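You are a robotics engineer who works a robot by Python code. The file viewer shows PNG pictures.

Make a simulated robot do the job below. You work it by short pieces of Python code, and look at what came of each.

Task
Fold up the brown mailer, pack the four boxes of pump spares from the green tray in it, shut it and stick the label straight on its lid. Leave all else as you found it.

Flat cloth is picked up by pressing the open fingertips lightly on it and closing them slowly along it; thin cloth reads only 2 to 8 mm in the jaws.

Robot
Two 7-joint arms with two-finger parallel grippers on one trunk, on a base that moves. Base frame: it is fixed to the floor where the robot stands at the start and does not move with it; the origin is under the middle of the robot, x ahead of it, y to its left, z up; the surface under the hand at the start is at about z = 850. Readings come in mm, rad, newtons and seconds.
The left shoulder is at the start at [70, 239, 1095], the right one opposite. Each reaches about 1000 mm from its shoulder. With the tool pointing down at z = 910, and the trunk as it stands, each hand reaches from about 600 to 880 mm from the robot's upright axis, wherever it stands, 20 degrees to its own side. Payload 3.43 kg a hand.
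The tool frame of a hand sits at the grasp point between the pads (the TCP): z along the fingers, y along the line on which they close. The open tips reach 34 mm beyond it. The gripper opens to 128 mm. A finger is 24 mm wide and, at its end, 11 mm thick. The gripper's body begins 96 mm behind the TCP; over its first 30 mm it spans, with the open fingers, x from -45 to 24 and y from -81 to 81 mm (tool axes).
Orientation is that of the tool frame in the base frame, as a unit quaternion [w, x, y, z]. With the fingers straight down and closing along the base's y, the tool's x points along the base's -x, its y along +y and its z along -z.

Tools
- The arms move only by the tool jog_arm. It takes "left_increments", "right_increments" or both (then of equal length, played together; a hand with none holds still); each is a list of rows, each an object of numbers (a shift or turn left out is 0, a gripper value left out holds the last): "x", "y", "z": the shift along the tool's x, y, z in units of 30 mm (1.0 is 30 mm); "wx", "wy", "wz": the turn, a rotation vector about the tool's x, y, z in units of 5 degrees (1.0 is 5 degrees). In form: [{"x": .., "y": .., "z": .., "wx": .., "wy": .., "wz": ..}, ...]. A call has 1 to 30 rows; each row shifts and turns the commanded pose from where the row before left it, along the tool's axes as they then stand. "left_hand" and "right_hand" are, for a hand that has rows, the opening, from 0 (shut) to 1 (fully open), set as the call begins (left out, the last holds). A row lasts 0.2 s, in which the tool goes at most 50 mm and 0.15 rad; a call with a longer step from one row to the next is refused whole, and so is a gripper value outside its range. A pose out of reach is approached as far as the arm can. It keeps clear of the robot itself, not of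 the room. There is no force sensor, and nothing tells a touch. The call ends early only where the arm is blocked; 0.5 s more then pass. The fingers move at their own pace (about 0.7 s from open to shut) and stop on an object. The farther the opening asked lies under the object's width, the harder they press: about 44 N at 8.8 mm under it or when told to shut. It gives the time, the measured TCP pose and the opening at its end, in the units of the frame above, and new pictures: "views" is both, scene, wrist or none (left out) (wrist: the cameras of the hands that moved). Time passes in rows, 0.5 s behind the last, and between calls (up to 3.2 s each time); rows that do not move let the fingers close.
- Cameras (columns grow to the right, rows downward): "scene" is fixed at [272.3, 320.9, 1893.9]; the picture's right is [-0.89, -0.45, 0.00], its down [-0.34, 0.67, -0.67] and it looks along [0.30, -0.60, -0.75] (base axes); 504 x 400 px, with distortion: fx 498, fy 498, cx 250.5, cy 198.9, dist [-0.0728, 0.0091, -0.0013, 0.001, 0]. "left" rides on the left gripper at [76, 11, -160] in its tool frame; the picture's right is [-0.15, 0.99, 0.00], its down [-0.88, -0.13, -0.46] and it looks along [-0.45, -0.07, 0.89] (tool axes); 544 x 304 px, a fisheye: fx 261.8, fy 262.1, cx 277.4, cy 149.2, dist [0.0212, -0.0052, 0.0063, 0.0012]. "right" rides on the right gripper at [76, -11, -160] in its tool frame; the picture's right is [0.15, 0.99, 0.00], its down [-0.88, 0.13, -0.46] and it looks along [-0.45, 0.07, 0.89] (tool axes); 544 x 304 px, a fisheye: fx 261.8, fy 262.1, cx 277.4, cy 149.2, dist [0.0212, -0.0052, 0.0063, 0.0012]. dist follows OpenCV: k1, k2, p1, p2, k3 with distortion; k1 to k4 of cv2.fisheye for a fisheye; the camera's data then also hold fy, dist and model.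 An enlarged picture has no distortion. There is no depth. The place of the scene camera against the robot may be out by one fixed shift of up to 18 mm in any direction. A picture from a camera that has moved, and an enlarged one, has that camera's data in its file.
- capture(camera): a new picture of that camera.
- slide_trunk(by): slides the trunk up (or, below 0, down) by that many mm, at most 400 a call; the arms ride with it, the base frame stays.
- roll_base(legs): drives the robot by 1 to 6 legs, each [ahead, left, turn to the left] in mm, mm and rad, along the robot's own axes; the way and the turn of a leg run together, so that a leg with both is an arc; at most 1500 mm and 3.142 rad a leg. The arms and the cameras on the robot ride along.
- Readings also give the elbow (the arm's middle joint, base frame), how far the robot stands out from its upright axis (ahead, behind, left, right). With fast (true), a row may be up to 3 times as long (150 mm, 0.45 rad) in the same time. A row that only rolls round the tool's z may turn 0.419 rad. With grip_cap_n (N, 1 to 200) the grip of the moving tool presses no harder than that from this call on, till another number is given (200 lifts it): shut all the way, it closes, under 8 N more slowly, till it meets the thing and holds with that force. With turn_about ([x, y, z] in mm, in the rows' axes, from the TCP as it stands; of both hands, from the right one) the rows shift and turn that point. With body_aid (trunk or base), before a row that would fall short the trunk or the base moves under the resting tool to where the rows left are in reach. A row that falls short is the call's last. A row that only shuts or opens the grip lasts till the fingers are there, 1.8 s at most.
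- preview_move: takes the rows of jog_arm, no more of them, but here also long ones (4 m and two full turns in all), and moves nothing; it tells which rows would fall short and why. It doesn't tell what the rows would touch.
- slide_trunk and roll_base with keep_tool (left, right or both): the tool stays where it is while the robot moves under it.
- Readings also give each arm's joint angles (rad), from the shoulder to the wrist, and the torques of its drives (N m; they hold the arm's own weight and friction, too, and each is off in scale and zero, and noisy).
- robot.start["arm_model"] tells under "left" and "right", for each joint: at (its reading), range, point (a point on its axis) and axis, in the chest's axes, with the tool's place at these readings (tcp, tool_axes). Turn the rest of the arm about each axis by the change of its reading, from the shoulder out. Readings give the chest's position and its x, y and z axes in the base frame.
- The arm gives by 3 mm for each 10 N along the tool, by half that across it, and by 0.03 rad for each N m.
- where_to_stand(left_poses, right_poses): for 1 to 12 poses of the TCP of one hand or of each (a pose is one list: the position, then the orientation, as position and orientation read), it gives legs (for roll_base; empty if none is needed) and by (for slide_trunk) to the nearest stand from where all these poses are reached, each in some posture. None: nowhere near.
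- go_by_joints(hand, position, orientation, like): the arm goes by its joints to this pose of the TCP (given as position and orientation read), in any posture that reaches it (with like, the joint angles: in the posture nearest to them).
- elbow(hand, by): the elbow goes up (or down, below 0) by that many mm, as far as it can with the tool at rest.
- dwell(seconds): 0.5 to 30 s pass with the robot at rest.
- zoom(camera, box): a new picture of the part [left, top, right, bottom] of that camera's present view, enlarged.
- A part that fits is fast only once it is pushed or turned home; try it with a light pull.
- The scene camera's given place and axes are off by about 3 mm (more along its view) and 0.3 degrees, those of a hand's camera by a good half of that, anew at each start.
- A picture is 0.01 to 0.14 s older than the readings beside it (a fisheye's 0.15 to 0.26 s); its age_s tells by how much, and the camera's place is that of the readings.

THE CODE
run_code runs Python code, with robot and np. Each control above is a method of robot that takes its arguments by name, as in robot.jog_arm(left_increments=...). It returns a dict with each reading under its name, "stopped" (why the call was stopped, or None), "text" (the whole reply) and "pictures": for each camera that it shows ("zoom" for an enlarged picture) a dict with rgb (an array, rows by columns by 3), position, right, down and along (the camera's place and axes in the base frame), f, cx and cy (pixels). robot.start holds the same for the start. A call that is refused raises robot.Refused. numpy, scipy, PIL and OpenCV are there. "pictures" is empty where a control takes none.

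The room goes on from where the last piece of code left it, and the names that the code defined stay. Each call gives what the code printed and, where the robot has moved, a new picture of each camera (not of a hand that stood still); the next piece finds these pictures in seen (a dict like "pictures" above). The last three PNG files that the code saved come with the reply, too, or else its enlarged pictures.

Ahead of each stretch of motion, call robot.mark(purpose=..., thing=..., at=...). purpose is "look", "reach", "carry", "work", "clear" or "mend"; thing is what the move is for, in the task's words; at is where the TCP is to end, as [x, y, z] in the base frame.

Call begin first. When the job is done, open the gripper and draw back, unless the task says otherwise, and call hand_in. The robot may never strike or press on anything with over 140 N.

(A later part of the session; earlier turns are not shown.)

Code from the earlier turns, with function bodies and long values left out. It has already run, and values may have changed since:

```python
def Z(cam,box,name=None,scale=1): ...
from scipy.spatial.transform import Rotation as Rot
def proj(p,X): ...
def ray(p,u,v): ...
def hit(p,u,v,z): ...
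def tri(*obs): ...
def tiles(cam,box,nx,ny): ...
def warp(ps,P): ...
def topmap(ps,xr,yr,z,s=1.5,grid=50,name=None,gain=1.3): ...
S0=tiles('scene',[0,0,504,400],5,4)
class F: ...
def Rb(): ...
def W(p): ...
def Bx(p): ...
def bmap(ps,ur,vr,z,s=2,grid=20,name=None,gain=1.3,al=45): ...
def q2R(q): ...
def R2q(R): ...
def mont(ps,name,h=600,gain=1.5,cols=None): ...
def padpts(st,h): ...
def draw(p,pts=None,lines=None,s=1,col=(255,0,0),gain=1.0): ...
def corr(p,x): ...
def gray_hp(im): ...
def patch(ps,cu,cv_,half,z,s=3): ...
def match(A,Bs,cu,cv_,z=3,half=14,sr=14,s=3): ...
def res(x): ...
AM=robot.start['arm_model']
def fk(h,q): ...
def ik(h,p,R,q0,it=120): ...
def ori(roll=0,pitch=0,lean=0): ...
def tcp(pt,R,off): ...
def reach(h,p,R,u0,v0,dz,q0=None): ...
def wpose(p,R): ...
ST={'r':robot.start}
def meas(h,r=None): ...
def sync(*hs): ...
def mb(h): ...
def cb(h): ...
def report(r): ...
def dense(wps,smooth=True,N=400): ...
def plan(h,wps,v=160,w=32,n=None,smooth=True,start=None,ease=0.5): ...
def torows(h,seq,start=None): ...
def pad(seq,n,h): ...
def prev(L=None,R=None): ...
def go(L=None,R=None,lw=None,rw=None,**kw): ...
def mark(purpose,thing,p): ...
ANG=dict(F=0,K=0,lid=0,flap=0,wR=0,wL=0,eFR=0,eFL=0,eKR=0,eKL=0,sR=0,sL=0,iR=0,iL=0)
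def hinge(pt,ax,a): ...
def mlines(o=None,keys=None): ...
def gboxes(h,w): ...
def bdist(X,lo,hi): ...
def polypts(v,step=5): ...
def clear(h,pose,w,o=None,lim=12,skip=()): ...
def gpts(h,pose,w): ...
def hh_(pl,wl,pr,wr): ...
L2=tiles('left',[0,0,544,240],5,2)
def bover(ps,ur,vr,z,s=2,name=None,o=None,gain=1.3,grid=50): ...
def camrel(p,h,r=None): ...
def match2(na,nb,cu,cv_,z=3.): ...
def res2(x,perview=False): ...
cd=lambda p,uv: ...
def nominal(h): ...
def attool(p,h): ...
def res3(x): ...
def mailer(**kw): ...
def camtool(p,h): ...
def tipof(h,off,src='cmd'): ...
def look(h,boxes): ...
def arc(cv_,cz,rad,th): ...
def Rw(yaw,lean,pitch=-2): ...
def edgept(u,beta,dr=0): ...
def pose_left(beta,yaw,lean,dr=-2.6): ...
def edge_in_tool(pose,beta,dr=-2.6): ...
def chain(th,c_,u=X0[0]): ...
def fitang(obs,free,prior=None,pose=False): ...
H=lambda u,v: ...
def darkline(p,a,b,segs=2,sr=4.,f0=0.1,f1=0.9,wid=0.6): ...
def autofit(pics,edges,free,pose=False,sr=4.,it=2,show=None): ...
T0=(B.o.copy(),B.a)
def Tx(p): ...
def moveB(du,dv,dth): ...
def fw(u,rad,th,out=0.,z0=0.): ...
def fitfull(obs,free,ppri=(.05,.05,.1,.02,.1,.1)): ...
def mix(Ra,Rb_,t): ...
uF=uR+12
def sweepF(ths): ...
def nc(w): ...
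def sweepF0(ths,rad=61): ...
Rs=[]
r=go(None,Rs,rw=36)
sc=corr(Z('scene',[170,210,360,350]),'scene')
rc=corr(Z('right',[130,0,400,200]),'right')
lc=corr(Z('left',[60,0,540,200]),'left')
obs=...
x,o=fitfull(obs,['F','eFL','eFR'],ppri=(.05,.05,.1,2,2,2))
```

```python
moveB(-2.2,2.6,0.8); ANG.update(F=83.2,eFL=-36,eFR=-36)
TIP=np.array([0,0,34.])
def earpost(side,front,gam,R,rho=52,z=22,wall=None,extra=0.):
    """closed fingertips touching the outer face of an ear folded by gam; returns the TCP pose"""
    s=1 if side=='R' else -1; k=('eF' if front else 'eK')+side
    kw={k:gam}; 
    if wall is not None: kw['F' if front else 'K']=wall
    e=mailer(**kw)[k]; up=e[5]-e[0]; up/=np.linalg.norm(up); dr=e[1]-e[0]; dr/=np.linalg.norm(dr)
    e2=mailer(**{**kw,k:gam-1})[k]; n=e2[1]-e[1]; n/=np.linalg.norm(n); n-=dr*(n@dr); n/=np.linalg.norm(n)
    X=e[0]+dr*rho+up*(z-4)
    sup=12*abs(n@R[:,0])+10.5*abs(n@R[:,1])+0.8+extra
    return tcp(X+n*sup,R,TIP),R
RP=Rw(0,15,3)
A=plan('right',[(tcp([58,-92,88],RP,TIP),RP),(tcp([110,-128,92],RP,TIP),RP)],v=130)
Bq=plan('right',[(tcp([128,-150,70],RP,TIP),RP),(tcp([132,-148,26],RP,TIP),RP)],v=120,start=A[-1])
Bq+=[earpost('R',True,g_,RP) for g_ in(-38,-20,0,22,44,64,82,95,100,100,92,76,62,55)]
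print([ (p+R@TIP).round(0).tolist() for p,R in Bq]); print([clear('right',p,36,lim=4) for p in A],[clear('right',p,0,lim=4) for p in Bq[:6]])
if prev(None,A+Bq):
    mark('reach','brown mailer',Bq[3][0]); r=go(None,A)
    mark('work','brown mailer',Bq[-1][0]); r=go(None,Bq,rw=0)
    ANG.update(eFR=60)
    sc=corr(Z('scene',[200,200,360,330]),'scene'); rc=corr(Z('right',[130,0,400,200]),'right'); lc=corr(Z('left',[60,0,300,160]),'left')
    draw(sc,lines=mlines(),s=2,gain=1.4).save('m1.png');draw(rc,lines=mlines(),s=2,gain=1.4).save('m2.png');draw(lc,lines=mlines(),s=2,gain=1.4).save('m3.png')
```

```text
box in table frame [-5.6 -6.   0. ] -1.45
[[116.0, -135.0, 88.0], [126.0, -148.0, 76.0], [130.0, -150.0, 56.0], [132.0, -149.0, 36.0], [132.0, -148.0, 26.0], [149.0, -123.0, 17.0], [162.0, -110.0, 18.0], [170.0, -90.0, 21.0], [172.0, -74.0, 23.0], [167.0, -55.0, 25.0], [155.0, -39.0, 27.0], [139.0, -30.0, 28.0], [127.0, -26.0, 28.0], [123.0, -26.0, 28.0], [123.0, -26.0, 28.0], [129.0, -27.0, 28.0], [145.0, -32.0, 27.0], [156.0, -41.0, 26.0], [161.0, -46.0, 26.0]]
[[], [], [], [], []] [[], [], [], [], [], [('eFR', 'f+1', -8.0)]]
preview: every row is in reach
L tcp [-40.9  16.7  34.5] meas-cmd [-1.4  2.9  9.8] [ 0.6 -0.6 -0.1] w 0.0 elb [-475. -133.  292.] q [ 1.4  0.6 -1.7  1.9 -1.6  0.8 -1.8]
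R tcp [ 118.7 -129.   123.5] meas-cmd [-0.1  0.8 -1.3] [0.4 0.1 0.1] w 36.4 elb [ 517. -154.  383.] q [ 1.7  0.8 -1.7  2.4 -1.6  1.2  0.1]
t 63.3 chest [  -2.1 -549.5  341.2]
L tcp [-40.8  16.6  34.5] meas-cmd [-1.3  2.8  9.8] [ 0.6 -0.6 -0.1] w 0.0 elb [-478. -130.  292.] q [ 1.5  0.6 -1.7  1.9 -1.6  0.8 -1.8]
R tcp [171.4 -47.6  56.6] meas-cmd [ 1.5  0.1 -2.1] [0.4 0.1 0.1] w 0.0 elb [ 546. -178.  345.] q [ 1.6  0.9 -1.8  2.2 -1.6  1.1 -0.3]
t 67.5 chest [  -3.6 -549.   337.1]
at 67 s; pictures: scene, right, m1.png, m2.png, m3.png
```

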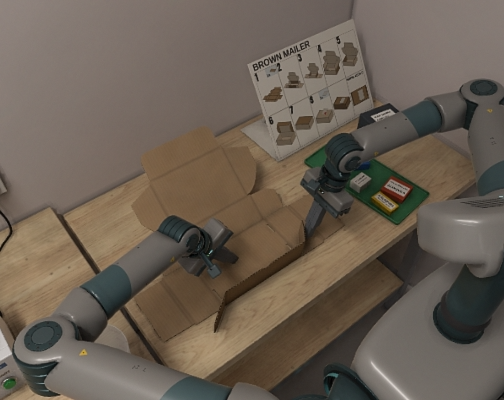

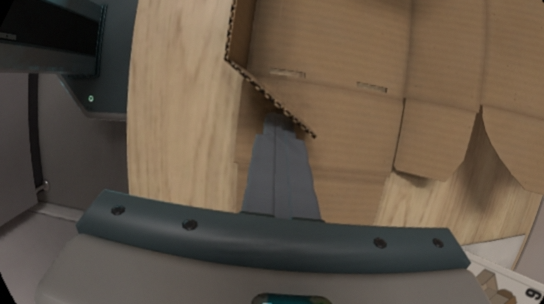

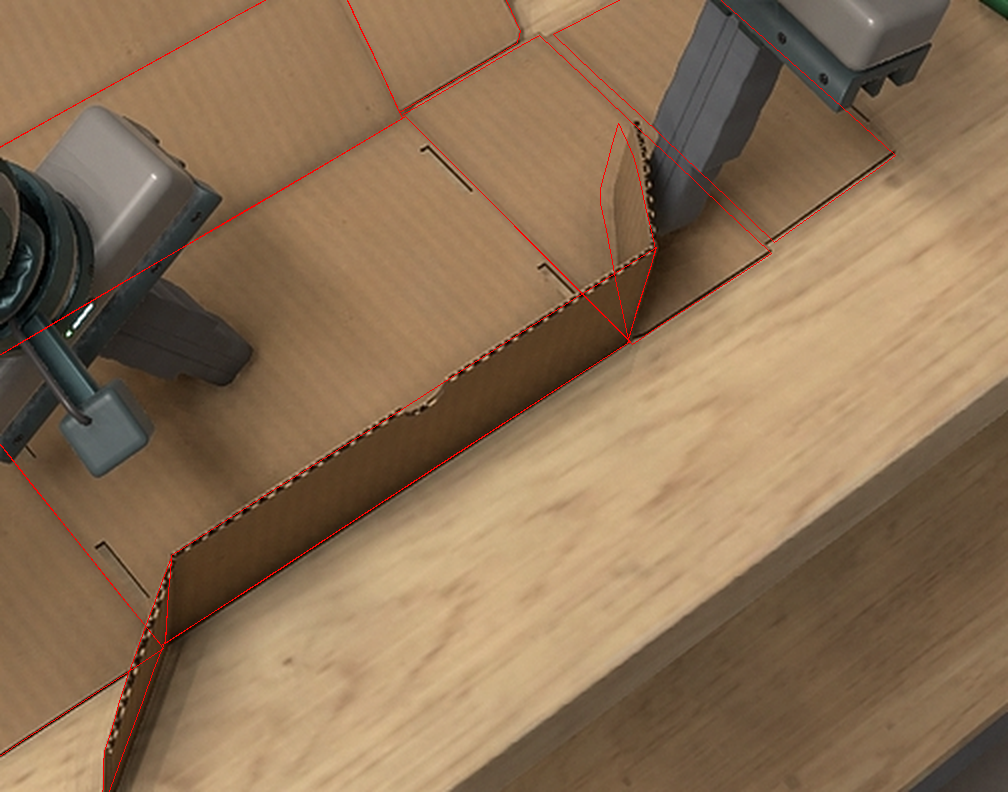

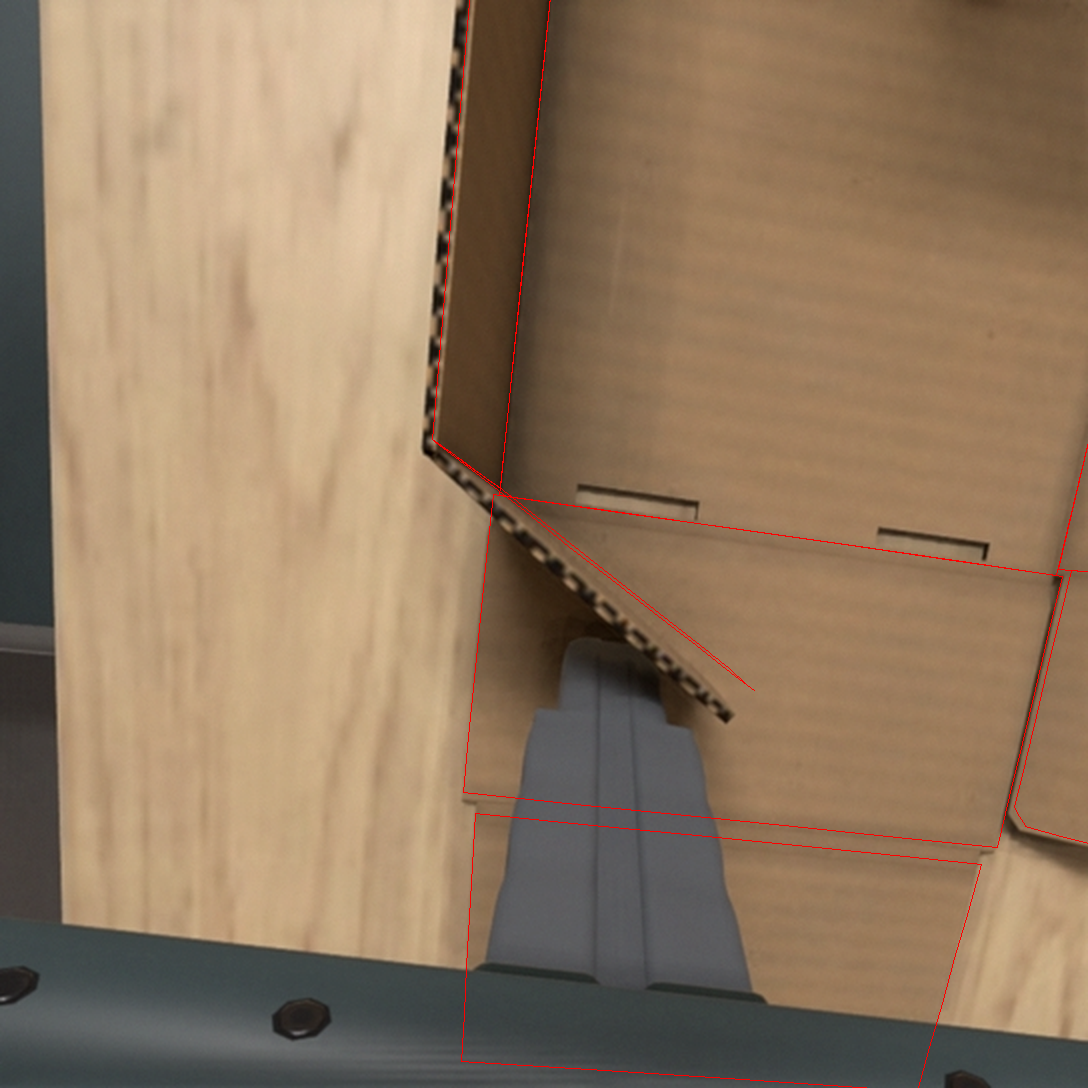

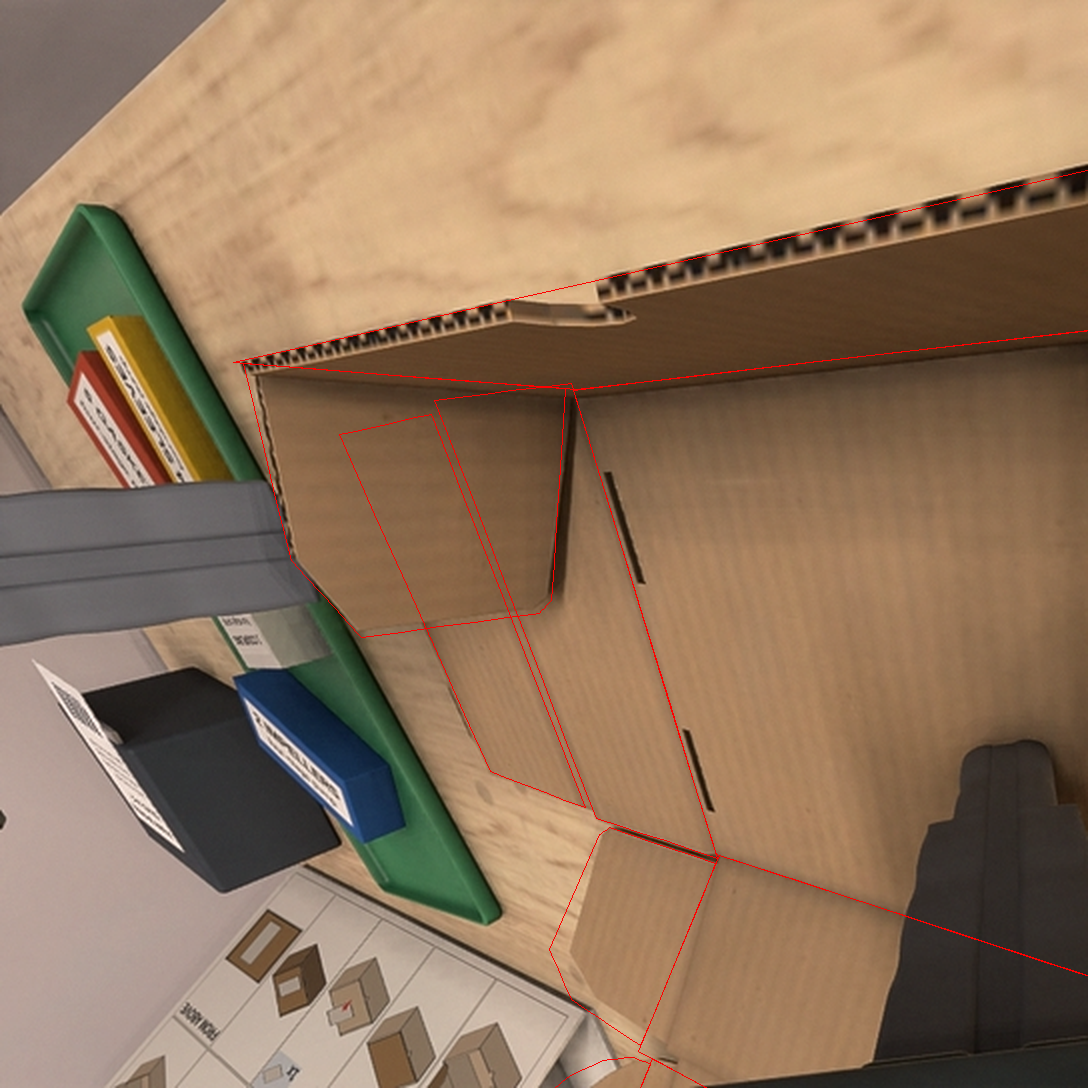

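```python
def RPg(g_): return Rw(0,15,np.interp(g_,[90,150],[3,-4]))
Bq=[earpost('R',True,g_,RPg(g_),z=20) for g_ in(66,88,110,130,144,150,150,140,120,98,78,62,56)]
print([ (p+R@TIP).round(0).tolist() for p,R in Bq]); print([hh_(cb('left'),0,p,0) for p in Bq]); print(clear('right',Bq[5],0,mailer(eFR=150)))
if prev(None,Bq):
    mark('work','brown mailer',Bq[-1][0]); r=go(None,Bq)
    ANG.update(eFR=70)
    sc=corr(Z('scene',[200,200,360,330]),'scene'); rc=corr(Z('right',[130,0,400,200]),'right')
    draw(sc,lines=mlines(),s=2,gain=1.4).save('m1.png');draw(rc,lines=mlines(),s=2,gain=1.4).save('m2.png')
```

```text
[[153.0, -38.0, 25.0], [132.0, -28.0, 26.0], [114.0, -25.0, 26.0], [97.0, -29.0, 26.0], [85.0, -36.0, 25.0], [80.0, -40.0, 25.0], [80.0, -40.0, 25.0], [88.0, -33.0, 25.0], [106.0, -26.0, 26.0], [124.0, -26.0, 26.0], [143.0, -31.0, 26.0], [156.0, -41.0, 24.0], [160.0, -45.0, 24.0]]
[158.4, 136.4, 118.6, 102.3, 92.9, 90.0, 90.0, 95.3, 110.3, 128.4, 146.9, 161.9, 166.7]
[('eFR', 'f-0', 0.8)]
preview: every row is in reach
L tcp [-40.8  16.5  34.5] meas-cmd [-1.3  2.7  9.8] [ 0.6 -0.6 -0.1] w 0.0 elb [-474. -132.  297.] q [ 1.4  0.6 -1.7  1.9 -1.6  0.8 -1.8]
R tcp [170.  -46.8  55.4] meas-cmd [ 0.7 -0.1 -1.4] [ 0.1  0.  -0.1] w 0.0 elb [ 543. -175.  348.] q [ 1.6  0.9 -1.8  2.2 -1.7  1.1 -0.2]
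t 70.4 chest [  -2.  -549.   342.5]
at 70 s; pictures: scene, m1.png, m2.png
```

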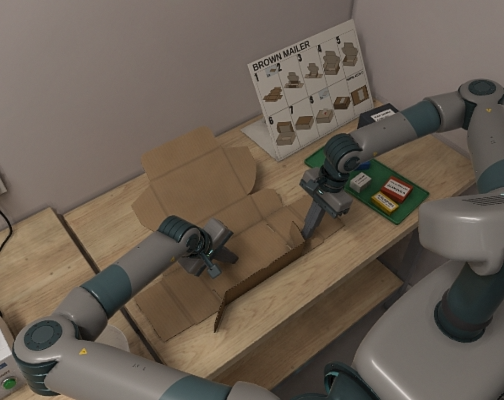

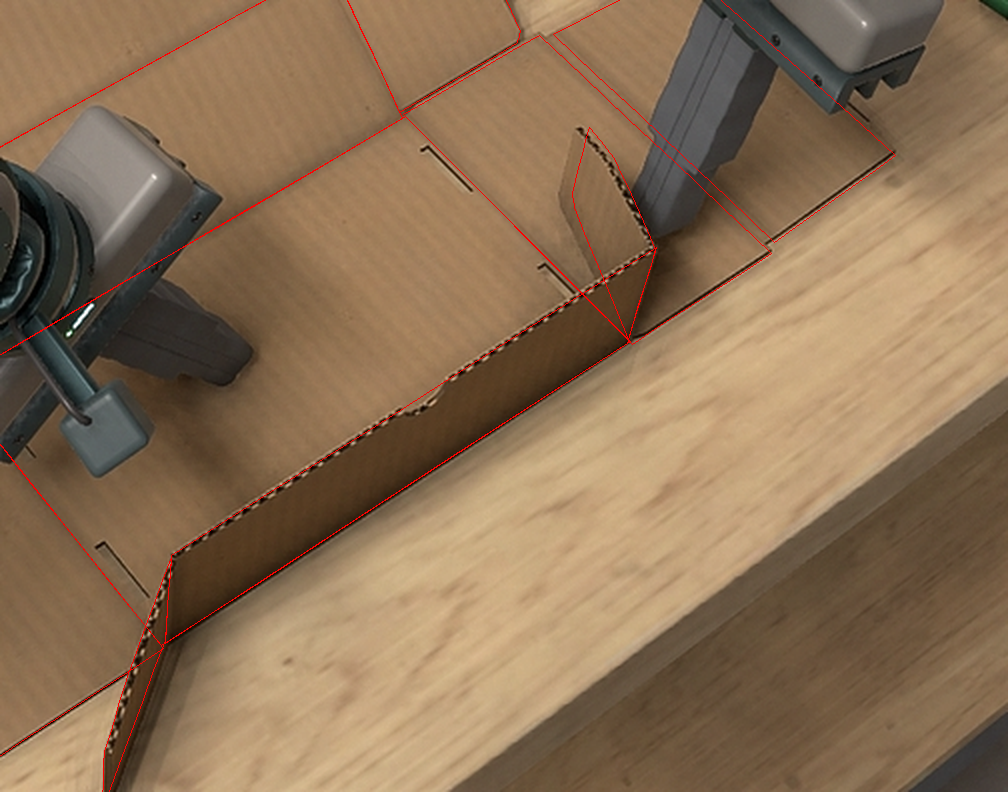

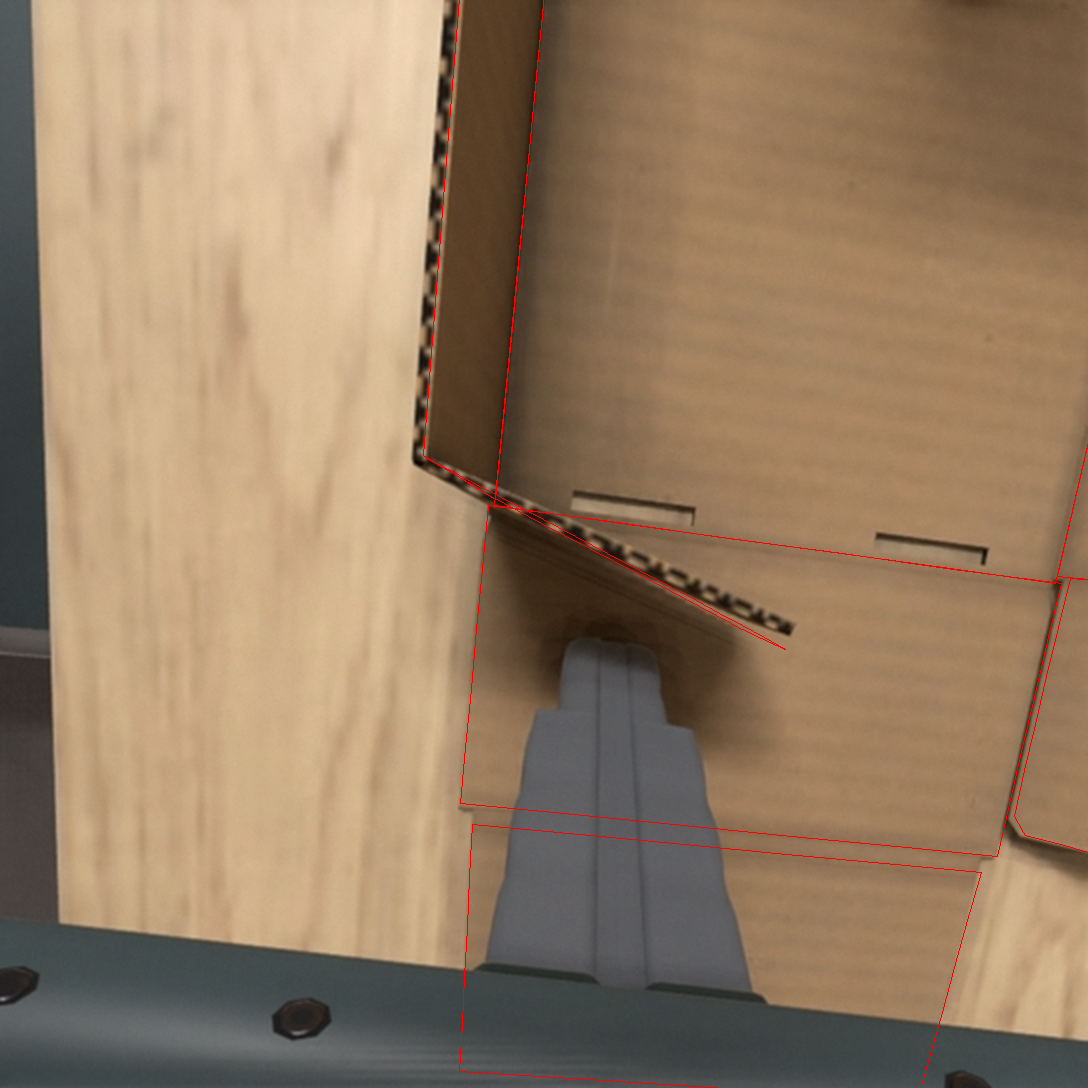

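```python
ANG.update(eFR=74.5)
def TW(p):
    a=T0[1]; return T0[0]+np.asarray(p,float)@np.stack([[np.sin(a),-np.cos(a),0],[np.cos(a),np.sin(a),0],[0,0,1]],1).T
def circ(c_,rad,z): return TW(np.array([[c_[0]+rad*np.cos(t),c_[1]+rad*np.sin(t),z] for t in np.linspace(0,2*np.pi,30)]))
js=corr([p for p in S0 if 0<proj(p,TW([-425,-90,120]))[0]<504 and 0<proj(p,TW([-425,-90,120]))[1]<396][0],'scene')
jl=corr([p for p in L2 if 0<proj(p,TW([-400,-90,100]))[0]<544 and 0<proj(p,TW([-400,-90,100]))[1]<544][0],'left')
ls=[circ((-425,-92),52,22),circ((-425,-92),60,180)]
mont([draw(js,lines=ls,s=2),draw(jl,lines=ls,s=2),draw(corr(robot.start['pictures']['scene'],'scene'),lines=ls,s=3).crop((0,800,600,1200))],'m1.png',h=600,gain=1.3)
def wallgrip(K,el=33,u=-85,s=48,back=0,side=-1,n=0):
    k=np.radians(K); sh=np.array([0,np.cos(k),np.sin(k)]); nh=np.array([0,-np.sin(k),np.cos(k)]); uh=np.array([-side*1.,0,0]); e=np.radians(el)
    z=np.cos(e)*uh-np.sin(e)*sh; x_=np.sin(e)*uh+np.cos(e)*sh; R=np.stack([x_,np.cross(z,x_),z],1)
    return tcp(np.array([u,76.4,0.8])+s*sh+n*nh-back*z,R,TIP),R
def ikb(h,pose,q0=None):
    r_=ST['r']; ch=np.array(r_['chest position']); A_=np.array(r_['chest axes']).T
    q,e,mg=ik(h,A_.T@(W(pose[0])-ch),A_.T@Rb()@pose[1],r_[h+'_joint angles'] if q0 is None else q0)
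    return q,round(e,1),round(mg,2),Tx(ch+A_@fk(h,q)[2][3]).round(),Tx(ch+A_@fk(h,q)[2][5]).round()
for K_,bk in((46,125),(46,0),(68,0),(89,0)):
    P_=wallgrip(K_,back=bk); print(K_,bk,ikb('left',P_),clear('left',P_,26,mailer(K=K_),lim=14),gpts('left',P_,26)[:,2].min().round(1))
```

```text
46 125 (array([ 1.4,  0.3, -1.4,  0.3, -0.7,  1.9, -1.1]), np.float64(22.6), np.float64(0.11), array([-377.,  -84.,  258.]), array([-413.,  247.,  198.])) [] 60.4
46 0 (array([ 1.3,  0.4, -1.5,  0.8, -0.6,  1.5, -0.9]), np.float64(0.0), np.float64(0.46), array([-403., -102.,  220.]), array([-312.,  214.,  141.])) [('K', 'f+0', 13.0), ('lid', 'f+1', 13.0), ('wL', 'body', 5.3), ('eKL', 'f+1', 13.0)] 11.4
68 0 (array([ 1.2,  0.6, -1.3,  1.2, -0.8,  1.2, -1. ]), np.float64(0.0), np.float64(0.78), array([-480., -141.,  216.]), array([-313.,  151.,  182.])) [('K', 'f+0', 13.0), ('lid', 'f+1', 13.0), ('wL', 'body', 5.3), ('eKL', 'f+1', 13.0)] 27.0
89 0 (array([ 1.1,  0.7, -1.2,  1.6, -1.1,  1. , -1.1]), np.float64(0.0), np.float64(0.95), array([-528., -181.,  201.]), array([-315.,   82.,  196.])) [('K', 'f+0', 13.0), ('lid', 'f+1', 13.0), ('wL', 'body', 5.3), ('eKL', 'f+1', 13.0)] 38.3
at 70 s; pictures: none, as the robot has not moved
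```

View /workdir/runs/start0/m1.png

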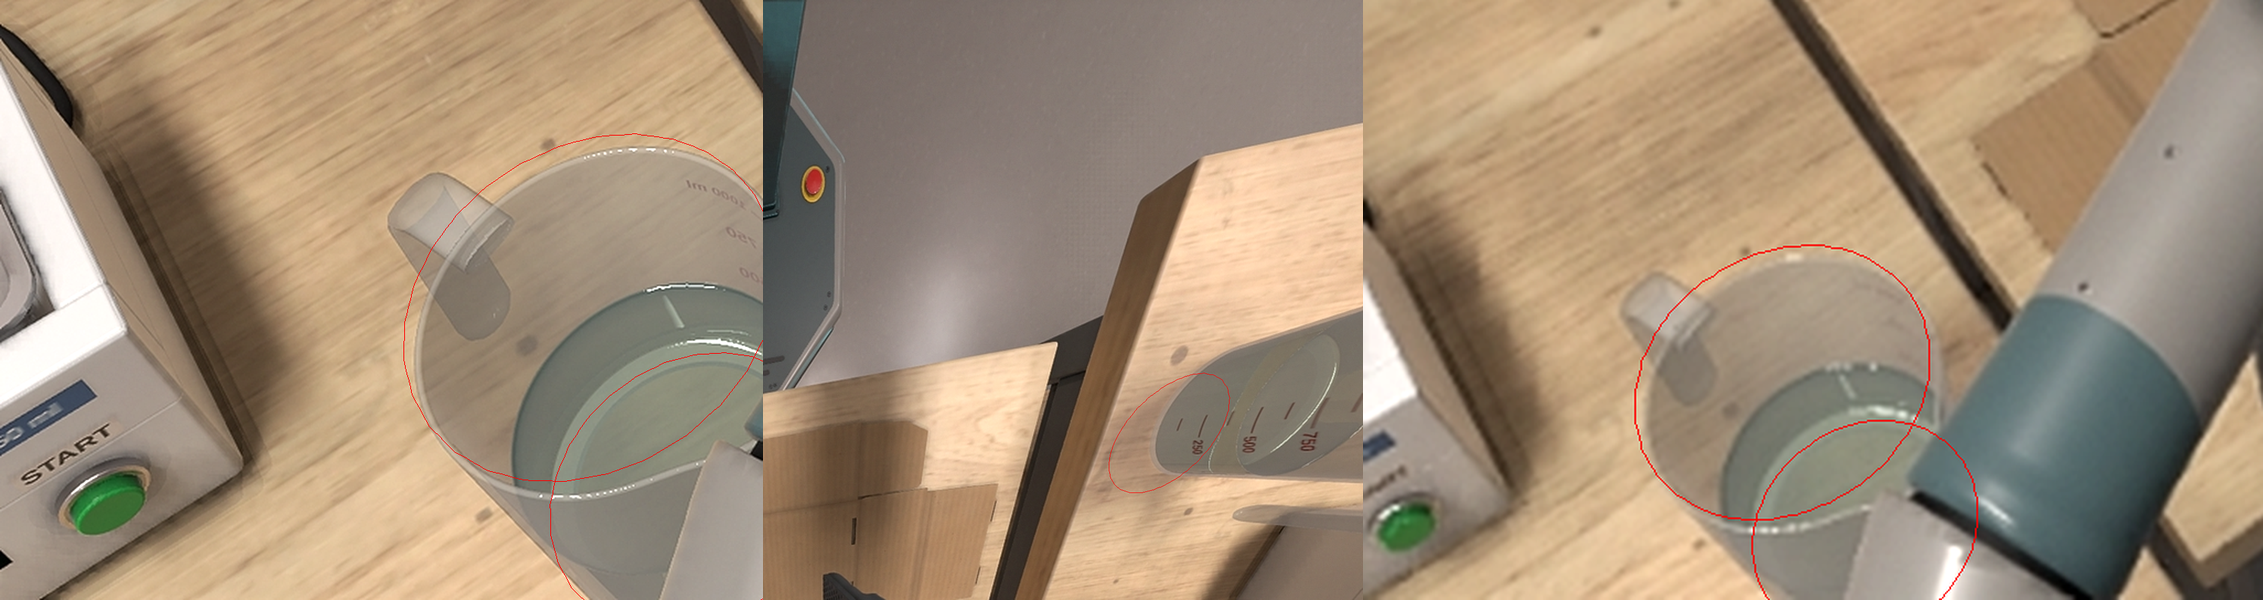

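```python
ls=[circ((-427,-106),52,48),circ((-427,-106),59,197)]
mont([draw(js,lines=ls,s=2),draw(jl,lines=ls,s=2)],'m1.png',h=600,gain=1.3)
def ikmin(h,seq,q0=None,swivel=0):
    r_=ST['r']; ch=np.array(r_['chest position']); A_=np.array(r_['chest axes']).T
    q=np.array(r_[h+'_joint angles'] if q0 is None else q0,float); out=[]; rg=np.array(AM[h]['range'])
    for pose in seq:
        p=A_.T@(W(pose[0])-ch); R=A_.T@Rb()@pose[1]
        for k in range(25):
            pp,RR_,pts,axs=fk(h,q); e=np.r_[(p-pp)/300,Rot.from_matrix(R@RR_.T).as_rotvec()]
            J=np.r_[np.cross(axs,pp-pts).T/300,axs.T]; dq=J.T@np.linalg.solve(J@J.T+1e-4*np.eye(6),e)
            q=np.clip(q+dq*min(1,0.2/max(abs(dq).max(),1e-9)),rg[:,0],rg[:,1])
        out.append((q.copy(),np.linalg.norm(e)*300))
    return out
def armpts(h,q):
    r_=ST['r']; ch=np.array(r_['chest position']); A_=np.array(r_['chest axes']).T
    P=fk(h,q)[2]; return Tx(ch+P[[1,3,5]]@A_.T)
def jugclear(q):
    s_,e_,w_=armpts('left',q); X=np.r_[np.linspace(s_,e_,20),np.linspace(e_,w_,20)]; rad=np.r_[np.full(20,70),np.linspace(70,50,20)]
    dh=np.maximum(np.hypot(X[:,0]+427,X[:,1]+106)-62,0); return round(float((np.hypot(dh,np.maximum(X[:,2]-200,0))-rad).min()))
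def swiv(h,q,dz):
    q=np.array(q,float); z0=armpts(h,q)[1,2]; p,R=fk(h,q)[:2]
    for k in range(200):
        pp,RR_,pts,axs=fk(h,q); e=np.r_[(p-pp)/300,Rot.from_matrix(R@RR_.T).as_rotvec()]
        J=np.r_[np.cross(axs,pp-pts).T/300,axs.T]; n=np.linalg.svd(J)[2][-1]; g_=np.cross(axs[:3],pts[3]-pts[:3])[:,2]@n[:3]
        q+=np.linalg.pinv(J)@e+n*np.clip((z0+dz-armpts(h,q)[1,2])/g_,-.03,.03)
    return q
print('now',jugclear(ST['r']['left_joint angles']))
KT=56
def wg(back,n=0,Kt=KT,el=30):
    p,R=wallgrip(Kt,el=el,u=-87,s=48,back=back,n=n); return p+(wallgrip(46,el=el,u=-87,s=62)[0]+wallgrip(46,el=el,u=-87,s=62)[1]@TIP-wallgrip(Kt,el=el,u=-87,s=62)[0]-R@TIP),R
pl,Rl=cb('left'); G=wg(0)
wps=[(pl+[-4,0,35],Rl),(np.array([-120,45,120.]),mix(Rl,G[1],0.45)),(wg(125,62)[0],mix(Rl,G[1],0.9)),wg(128,28),wg(122,0),wg(90),wg(0)]
Ls=plan('left',wps,v=150,w=38)
for dz in(0,90,130):
    q0=swiv('left',ST['r']['left_joint angles'],dz); o_=ikmin('left',Ls+[wallgrip(K_,el=30,u=-87) for K_ in(60,70,80,89)],q0)
    print(dz,q0,[jugclear(q) for q,e in o_],max(e for q,e in o_).round(1),min(q[3] for q,e in o_).round(2),o_[-1][0])
print(len(Ls),[clear('left',p,44,lim=5) for p in Ls],[gpts('left',p,44)[:,2].min().round() for p in Ls])
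```

```text
now 9
0 [ 1.4  0.6 -1.7  1.9 -1.6  0.8 -1.8] [12, 30, 37, 43, 46, 49, 49, 48, 46, 43, 40, 36, 33, 30, 26, 20, 6, -7, -17, -24, -32, -39, -43, -38, -35, -34, -38] 0.0 0.69 [ 1.3  0.8 -1.6  1.5 -0.7  0.8 -1.3]
90 [ 1.7  0.5 -2.1  1.9 -1.5  0.5 -1.8] [67, 81, 85, 88, 88, 88, 87, 85, 81, 77, 73, 69, 64, 60, 55, 49, 33, 15, 6, 2, -4, -10, -13, -6, -2, -5, -12] 0.0 0.69 [ 1.5  0.7 -1.9  1.5 -0.4  0.7 -1.6]
130 [ 1.8  0.5 -2.3  1.9 -1.3  0.4 -1.9] [90, 101, 103, 103, 103, 102, 100, 97, 93, 89, 84, 79, 75, 70, 65, 58, 42, 23, 14, 10, 6, 1, -2, 6, 9, 6, -2] 0.0 0.69 [ 1.6  0.7 -2.   1.5 -0.3  0.7 -1.7]
23 [[('base', 'f+0', -1.9)], [], [], [], [], [], [], [], [], [], [], [], [], [], [], [], [], [], [], [], [], [], []] [np.float64(-7.0), np.float64(17.0), np.float64(28.0), np.float64(39.0), np.float64(49.0), np.float64(59.0), np.float64(67.0), np.float64(75.0), np.float64(81.0), np.float64(88.0), np.float64(94.0), np.float64(97.0), np.float64(97.0), np.float64(97.0), np.float64(96.0), np.float64(94.0), np.float64(80.0), np.float64(64.0), np.float64(48.0), np.float64(37.0), np.float64(25.0), np.float64(13.0), np.float64(7.0)]
at 70 s; pictures: m1.png
```

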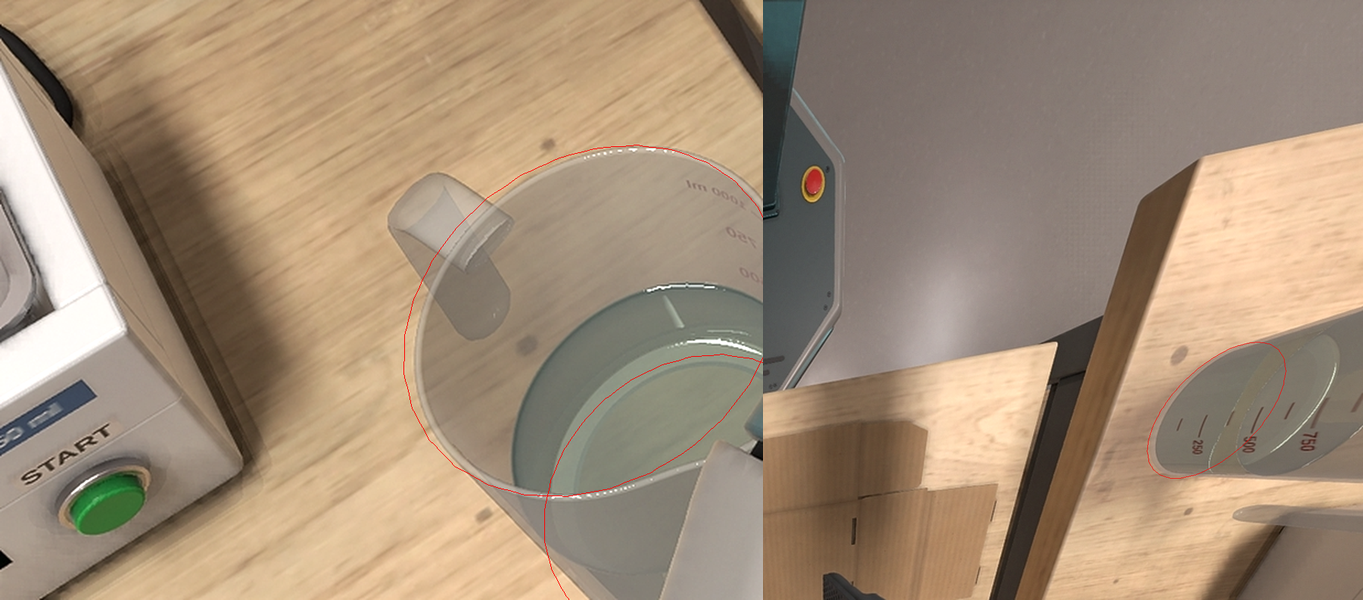

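```python
qn=np.array(ST['r']['left_joint angles'])
iA=[i for i,p in enumerate(Ls) if np.linalg.norm(p[0]-wg(122,0)[0])<25][0]; print(iA)
tail=Ls[iA:]+[wallgrip(K_,el=33,u=-87) for K_ in(60,70,80,89)]
qa=ikmin('left',Ls[:iA+1],swiv('left',qn,90))[-1][0]; print(qa,armpts('left',qa))
for dz in(0,20,40,55):
    q0=swiv('left',qa,dz); o_=ikmin('left',tail,q0)
    print(dz,q0,[jugclear(q) for q,e in o_],o_[-1][0],armpts('left',o_[-1][0])[1])
qf=o_[-1][0]
for dz in(30,60,90): q=swiv('left',qf,dz); print(q,jugclear(q),armpts('left',q)[1])
for dz in(130,160,175):
    q0=swiv('left',qn,dz); o_=ikmin('left',Ls+tail[-4:],q0); print(dz,q0,[jugclear(q) for q,e in o_],o_[-1][0])
```

```text
17
[ 1.5  0.5 -2.   0.7 -0.2  1.6 -1.3] [[-263.5 -489.4  342.5]
 [-446.2 -102.7  301.1]
 [-429.6  220.6  203.1]]
0 [ 1.5  0.5 -2.   0.7 -0.2  1.6 -1.3] [15, 6, 2, -4, -10, -13, 5, 10, 8, 2] [ 1.6  0.7 -2.   1.6 -0.4  0.7 -1.5] [-525.4 -149.1  328.7]
20 [ 1.6  0.5 -2.2  0.7  0.1  1.6 -1.4] [31, 22, 20, 17, 13, 11, 30, 34, 30, 20] [ 1.7  0.7 -2.2  1.6 -0.1  0.7 -1.7] [-508.6 -137.4  368. ]
40 [ 1.6  0.4 -2.5  0.7  0.3  1.6 -1.5] [47, 39, 40, 40, 38, 38, 57, 60, 53, 40] [ 1.8  0.6 -2.5  1.6  0.2  0.7 -2. ] [-477.4 -123.3  411.8]
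55 [ 1.7  0.3 -2.9  0.7  0.7  1.7 -1.6] [47, 40, 42, 41, 40, 39, 59, 61, 55, 41] [ 1.8  0.6 -2.5  1.6  0.3  0.7 -2. ] [-474.9 -122.3  414.5]
[ 1.9  0.5 -2.7  1.6  0.6  0.7 -2.3] 55 [-440.5 -111.4  444.5]
[ 2.   0.3 -2.9  1.6  0.9  0.9 -2.5] 71 [-382.7  -98.3  474.5]
[ 2.   0.1 -3.2  1.6  1.2  1.1 -2.6] 86 [-301.   -87.1  488.5]
130 [ 1.8  0.5 -2.3  1.9 -1.3  0.4 -1.9] [90, 101, 103, 103, 103, 102, 100, 97, 93, 89, 84, 79, 75, 70, 65, 58, 42, 23, 14, 10, 6, 1, -2, 17, 21, 18, 10] [ 1.6  0.7 -2.1  1.6 -0.3  0.7 -1.6]
160 [ 1.9  0.4 -2.4  1.9 -1.2  0.3 -2. ] [107, 116, 116, 115, 114, 112, 109, 106, 102, 97, 92, 87, 83, 78, 73, 66, 49, 28, 20, 18, 14, 9, 7, 26, 30, 27, 17] [ 1.7  0.7 -2.2  1.6 -0.2  0.7 -1.7]
175 [ 1.9  0.4 -2.4  1.9 -1.   0.2 -2.1] [115, 125, 124, 123, 121, 119, 116, 113, 109, 104, 99, 93, 89, 84, 78, 71, 54, 33, 24, 23, 20, 16, 14, 33, 37, 33, 22] [ 1.7  0.7 -2.2  1.6 -0.1  0.7 -1.8]
at 70 s; pictures: none, as the robot has not moved
```

```python
def fdist(h,pose,w,X,names=None):
    Y=(X-pose[0])@pose[1]; return min(bdist(Y,*bx).min() for n,bx in gboxes(h,w).items() if (n[0]=='f' if names is None else n[:2] in names))
def earframe(k,gam,**kw):
    e=mailer(**{**kw,k:gam})[k]; up=e[5]-e[0]; up/=np.linalg.norm(up); dr=e[1]-e[0]; dr/=np.linalg.norm(dr)
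    n=mailer(**{**kw,k:gam-1})[k][1]-e[1]; n-=dr*(n@dr); n/=np.linalg.norm(n)
    return e,e[0]-up*3.3,dr,up,n
def touch(h,poly,P,n,R,off,w,names=None,gap=0.75):
    X=polypts(poly,3); t=45.
    while t>-60:
        dd=fdist(h,(tcp(P+n*t,R,off),R),w,X,names)-gap
        if dd<0.05: break
        t-=max(dd,0.1)
    return tcp(P+n*t,R,off),R
def earpush(h,k,gam,rho,s,R,off=TIP,w=0,names=None,**kw):
    e,o_,dr,up,n=earframe(k,gam,**kw); return touch(h,e,o_+dr*rho+up*s,n,R,off,w,names)
RE=Rw(0,42,6)
E=[earpush('right','eKR',g_,rho,s_,RE,K=K_) for g_,rho,s_,K_ in((-3,58,50,46),(10,58,49,50),(28,57,46,54),(50,55,42,55),(74,53,36,52),(98,52,32,45),(120,52,30,38),(138,52,30,33),(150,52,30,30),(154,52,30,29))]
print([(p+R@TIP).round(0).tolist() for p,R in E]); print([gpts('right',p,0)[:,2].min().round() for p in E])
t0=E[0][0]+RE@TIP
A=plan('right',[(tcp([215,20,38],Rw(0,30,3),TIP),Rw(0,30,3)),(tcp([232,95,30],RE,TIP),RE),(tcp(t0+[30,4,2],RE,TIP),RE),(tcp(t0+[2,2,-1],RE,TIP),RE)],v=150)
back=[earpush('right','eKR',g_,52,s_,RE,K=K_) for g_,s_,K_ in((146,30,33),(126,32,38),(102,34,43),(78,36,46),(62,38,46))]
Rs=A+E+back
print(len(Rs),[clear('right',p,0,lim=6) for p in A]); print([clear('right',p,0,mailer(K=55),skip=('eKR',),lim=8) for p in E],[hh_(cb('left'),0,p,0) for p in E]); prev(None,Rs)
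```

```text
[[174.0, 141.0, 8.0], [179.0, 120.0, 28.0], [177.0, 96.0, 44.0], [166.0, 75.0, 53.0], [145.0, 61.0, 58.0], [120.0, 62.0, 61.0], [98.0, 70.0, 58.0], [83.0, 81.0, 49.0], [76.0, 87.0, 43.0], [74.0, 89.0, 41.0]]
[np.float64(-1.0), np.float64(20.0), np.float64(35.0), np.float64(44.0), np.float64(49.0), np.float64(52.0), np.float64(49.0), np.float64(41.0), np.float64(34.0), np.float64(32.0)]
25 [[], [], [], [], [], [], [], [], [], []]
[[], [], [], [], [], [], [], [], [('K', 'f+0', 2.4)], [('K', 'f+0', 1.2)]] [204.7, 202.6, 195.6, 182.7, 162.9, 141.4, 122.9, 109.4, 104.0, 102.6]
preview: every row is in reach
at 70 s; pictures: scene
```

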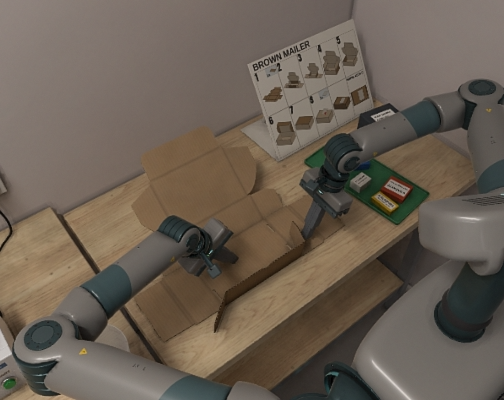

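```python
E=[earpush('right','eKR',g_,rho,s_,RE,K=K_) for g_,rho,s_,K_ in((-2,64,55,46),(10,64,54,50),(28,63,50,54),(50,59,45,55),(74,55,38,52),(98,53,33,45),(120,52,30,38),(138,52,30,33),(150,52,30,30),(153,52,30,29))]
t0=E[0][0]+RE@TIP; print(t0,gpts('right',E[0],0)[:,2].min())
A=plan('right',[(tcp([215,20,38],Rw(0,30,3),TIP),Rw(0,30,3)),(tcp([236,98,30],RE,TIP),RE),(tcp(t0+[30,2,1],RE,TIP),RE),(tcp(t0+[3,1,0],RE,TIP),RE)],v=150)
Rs=A+E+back
print(len(Rs),[clear('right',p,0,lim=6) for p in A],min(gpts('right',p,0)[:,2].min() for p in Rs))
if prev(None,Rs):
    mark('work','brown mailer',Rs[-1][0]); r=go(None,Rs)
    ANG.update(eKR=72)
    sc=corr(Z('scene',[190,160,350,300]),'scene'); rc=corr(Z('right',[130,0,400,200]),'right')
    draw(sc,lines=mlines(),s=2,gain=1.4).save('m1.png');draw(rc,lines=mlines(),s=2,gain=1.4).save('m2.png')
```

```text
[180.9 134.4  21.2] 12.341902920491009
25 [[], [], [], [], [], [], [], [], [], [('eKR', 'f-0', 4.8)]] 12.341902920490995
preview: every row is in reach
L tcp [-40.6  16.4  34.5] meas-cmd [-1.1  2.6  9.8] [ 0.6 -0.6 -0.1] w 0.0 elb [-476. -135.  293.] q [ 1.5  0.6 -1.7  1.9 -1.6  0.8 -1.8]
R tcp [179.6  70.6  79.5] meas-cmd [ 1.2 -0.8 -0.6] [0.2 0.  0.1] w 0.0 elb [ 565. -204.  307.] q [ 1.5  1.  -1.7  1.8 -1.2  0.8 -0.9]
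t 75.9 chest [  -2.2 -548.1  336.1]
at 76 s; pictures: scene, right, m1.png, m2.png
```

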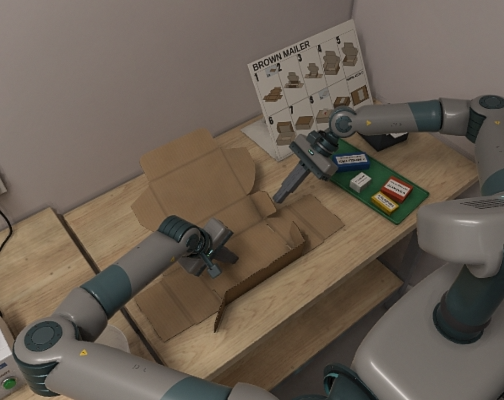

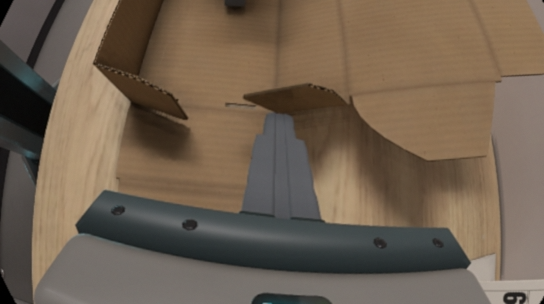

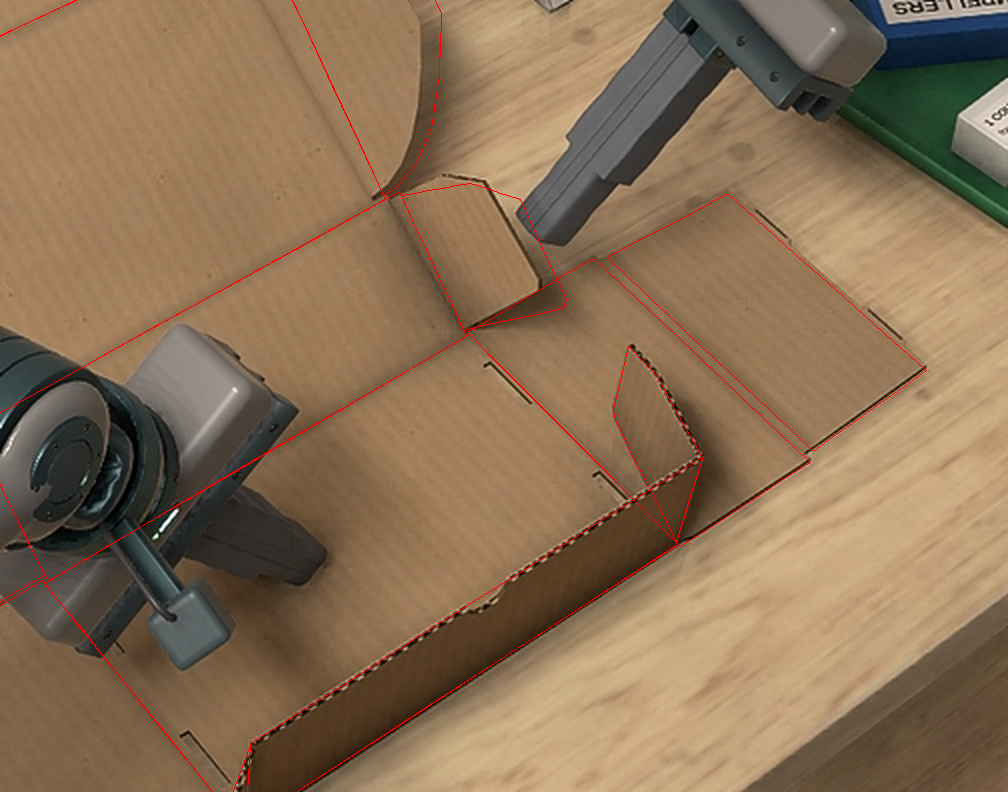

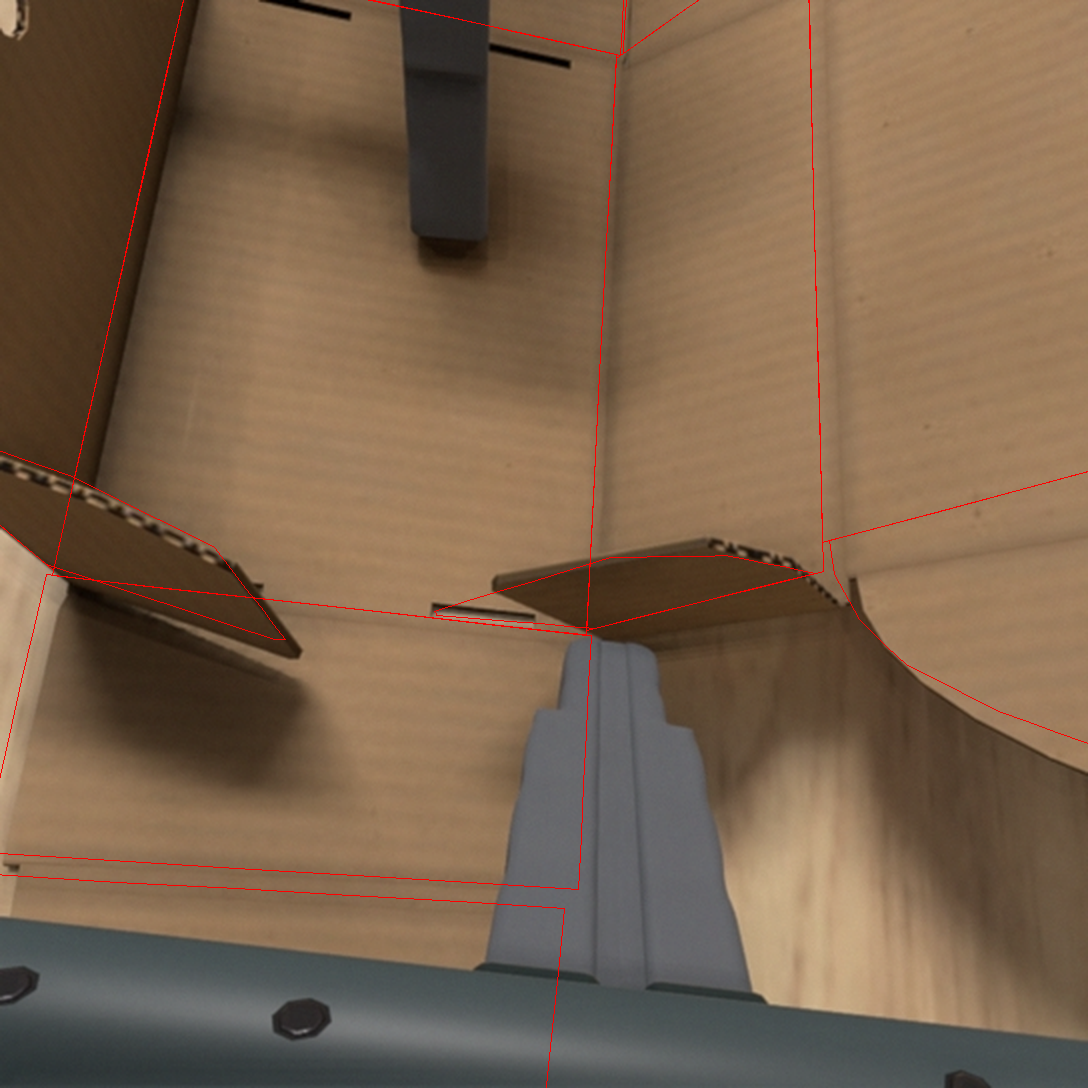

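```python
ANG.update(K=40,eKR=78)
obs=[(sc,'eKR',3,H(485,181)),(sc,'eKR',2,H(539,278)),(sc,'K',2,H(385,197)),(sc,'K',(2,3),H(200,300)),(sc,'base',2,H(466,331)),(sc,'iR',1,H(925,368)),(sc,'iR',2,H(728,193)),(sc,'F',2,H(702,458)),(sc,'F',3,H(251,745)),(sc,'eFR',3,H(631,346)),(sc,'wR',(0,7),H(290,80))]
x,o=fitfull(obs,['K','eKR','F','eFR'],ppri=(.05,.05,.1,3,3,3))
sc2=corr(Z('scene',[110,100,330,290]),'scene'); draw(sc2,lines=mlines(o),s=2,gain=1.4).save('m1.png')
lc=corr(Z('left',[60,0,540,200]),'left');draw(lc,lines=mlines(o),s=2,gain=1.4).save('m2.png')
```

```text
{'K': 33.4, 'eKR': 76.6, 'F': 83.1, 'eFR': 73.1, 'du': -1.1, 'dv': -0.4, 'yaw': 0.2, 'tilt': 0.0, 'roll': 0.2, 'dz': 0.0} res [-1.  -0.6  0.2 -0.8 -0.8  0.4  0.1  0.7  1.9 -0.1  0.3 -1.3 -0.   0.1 -0.7 -0.1  0.7  0.   0.  -2.5]
at 76 s; pictures: m1.png, m2.png
```

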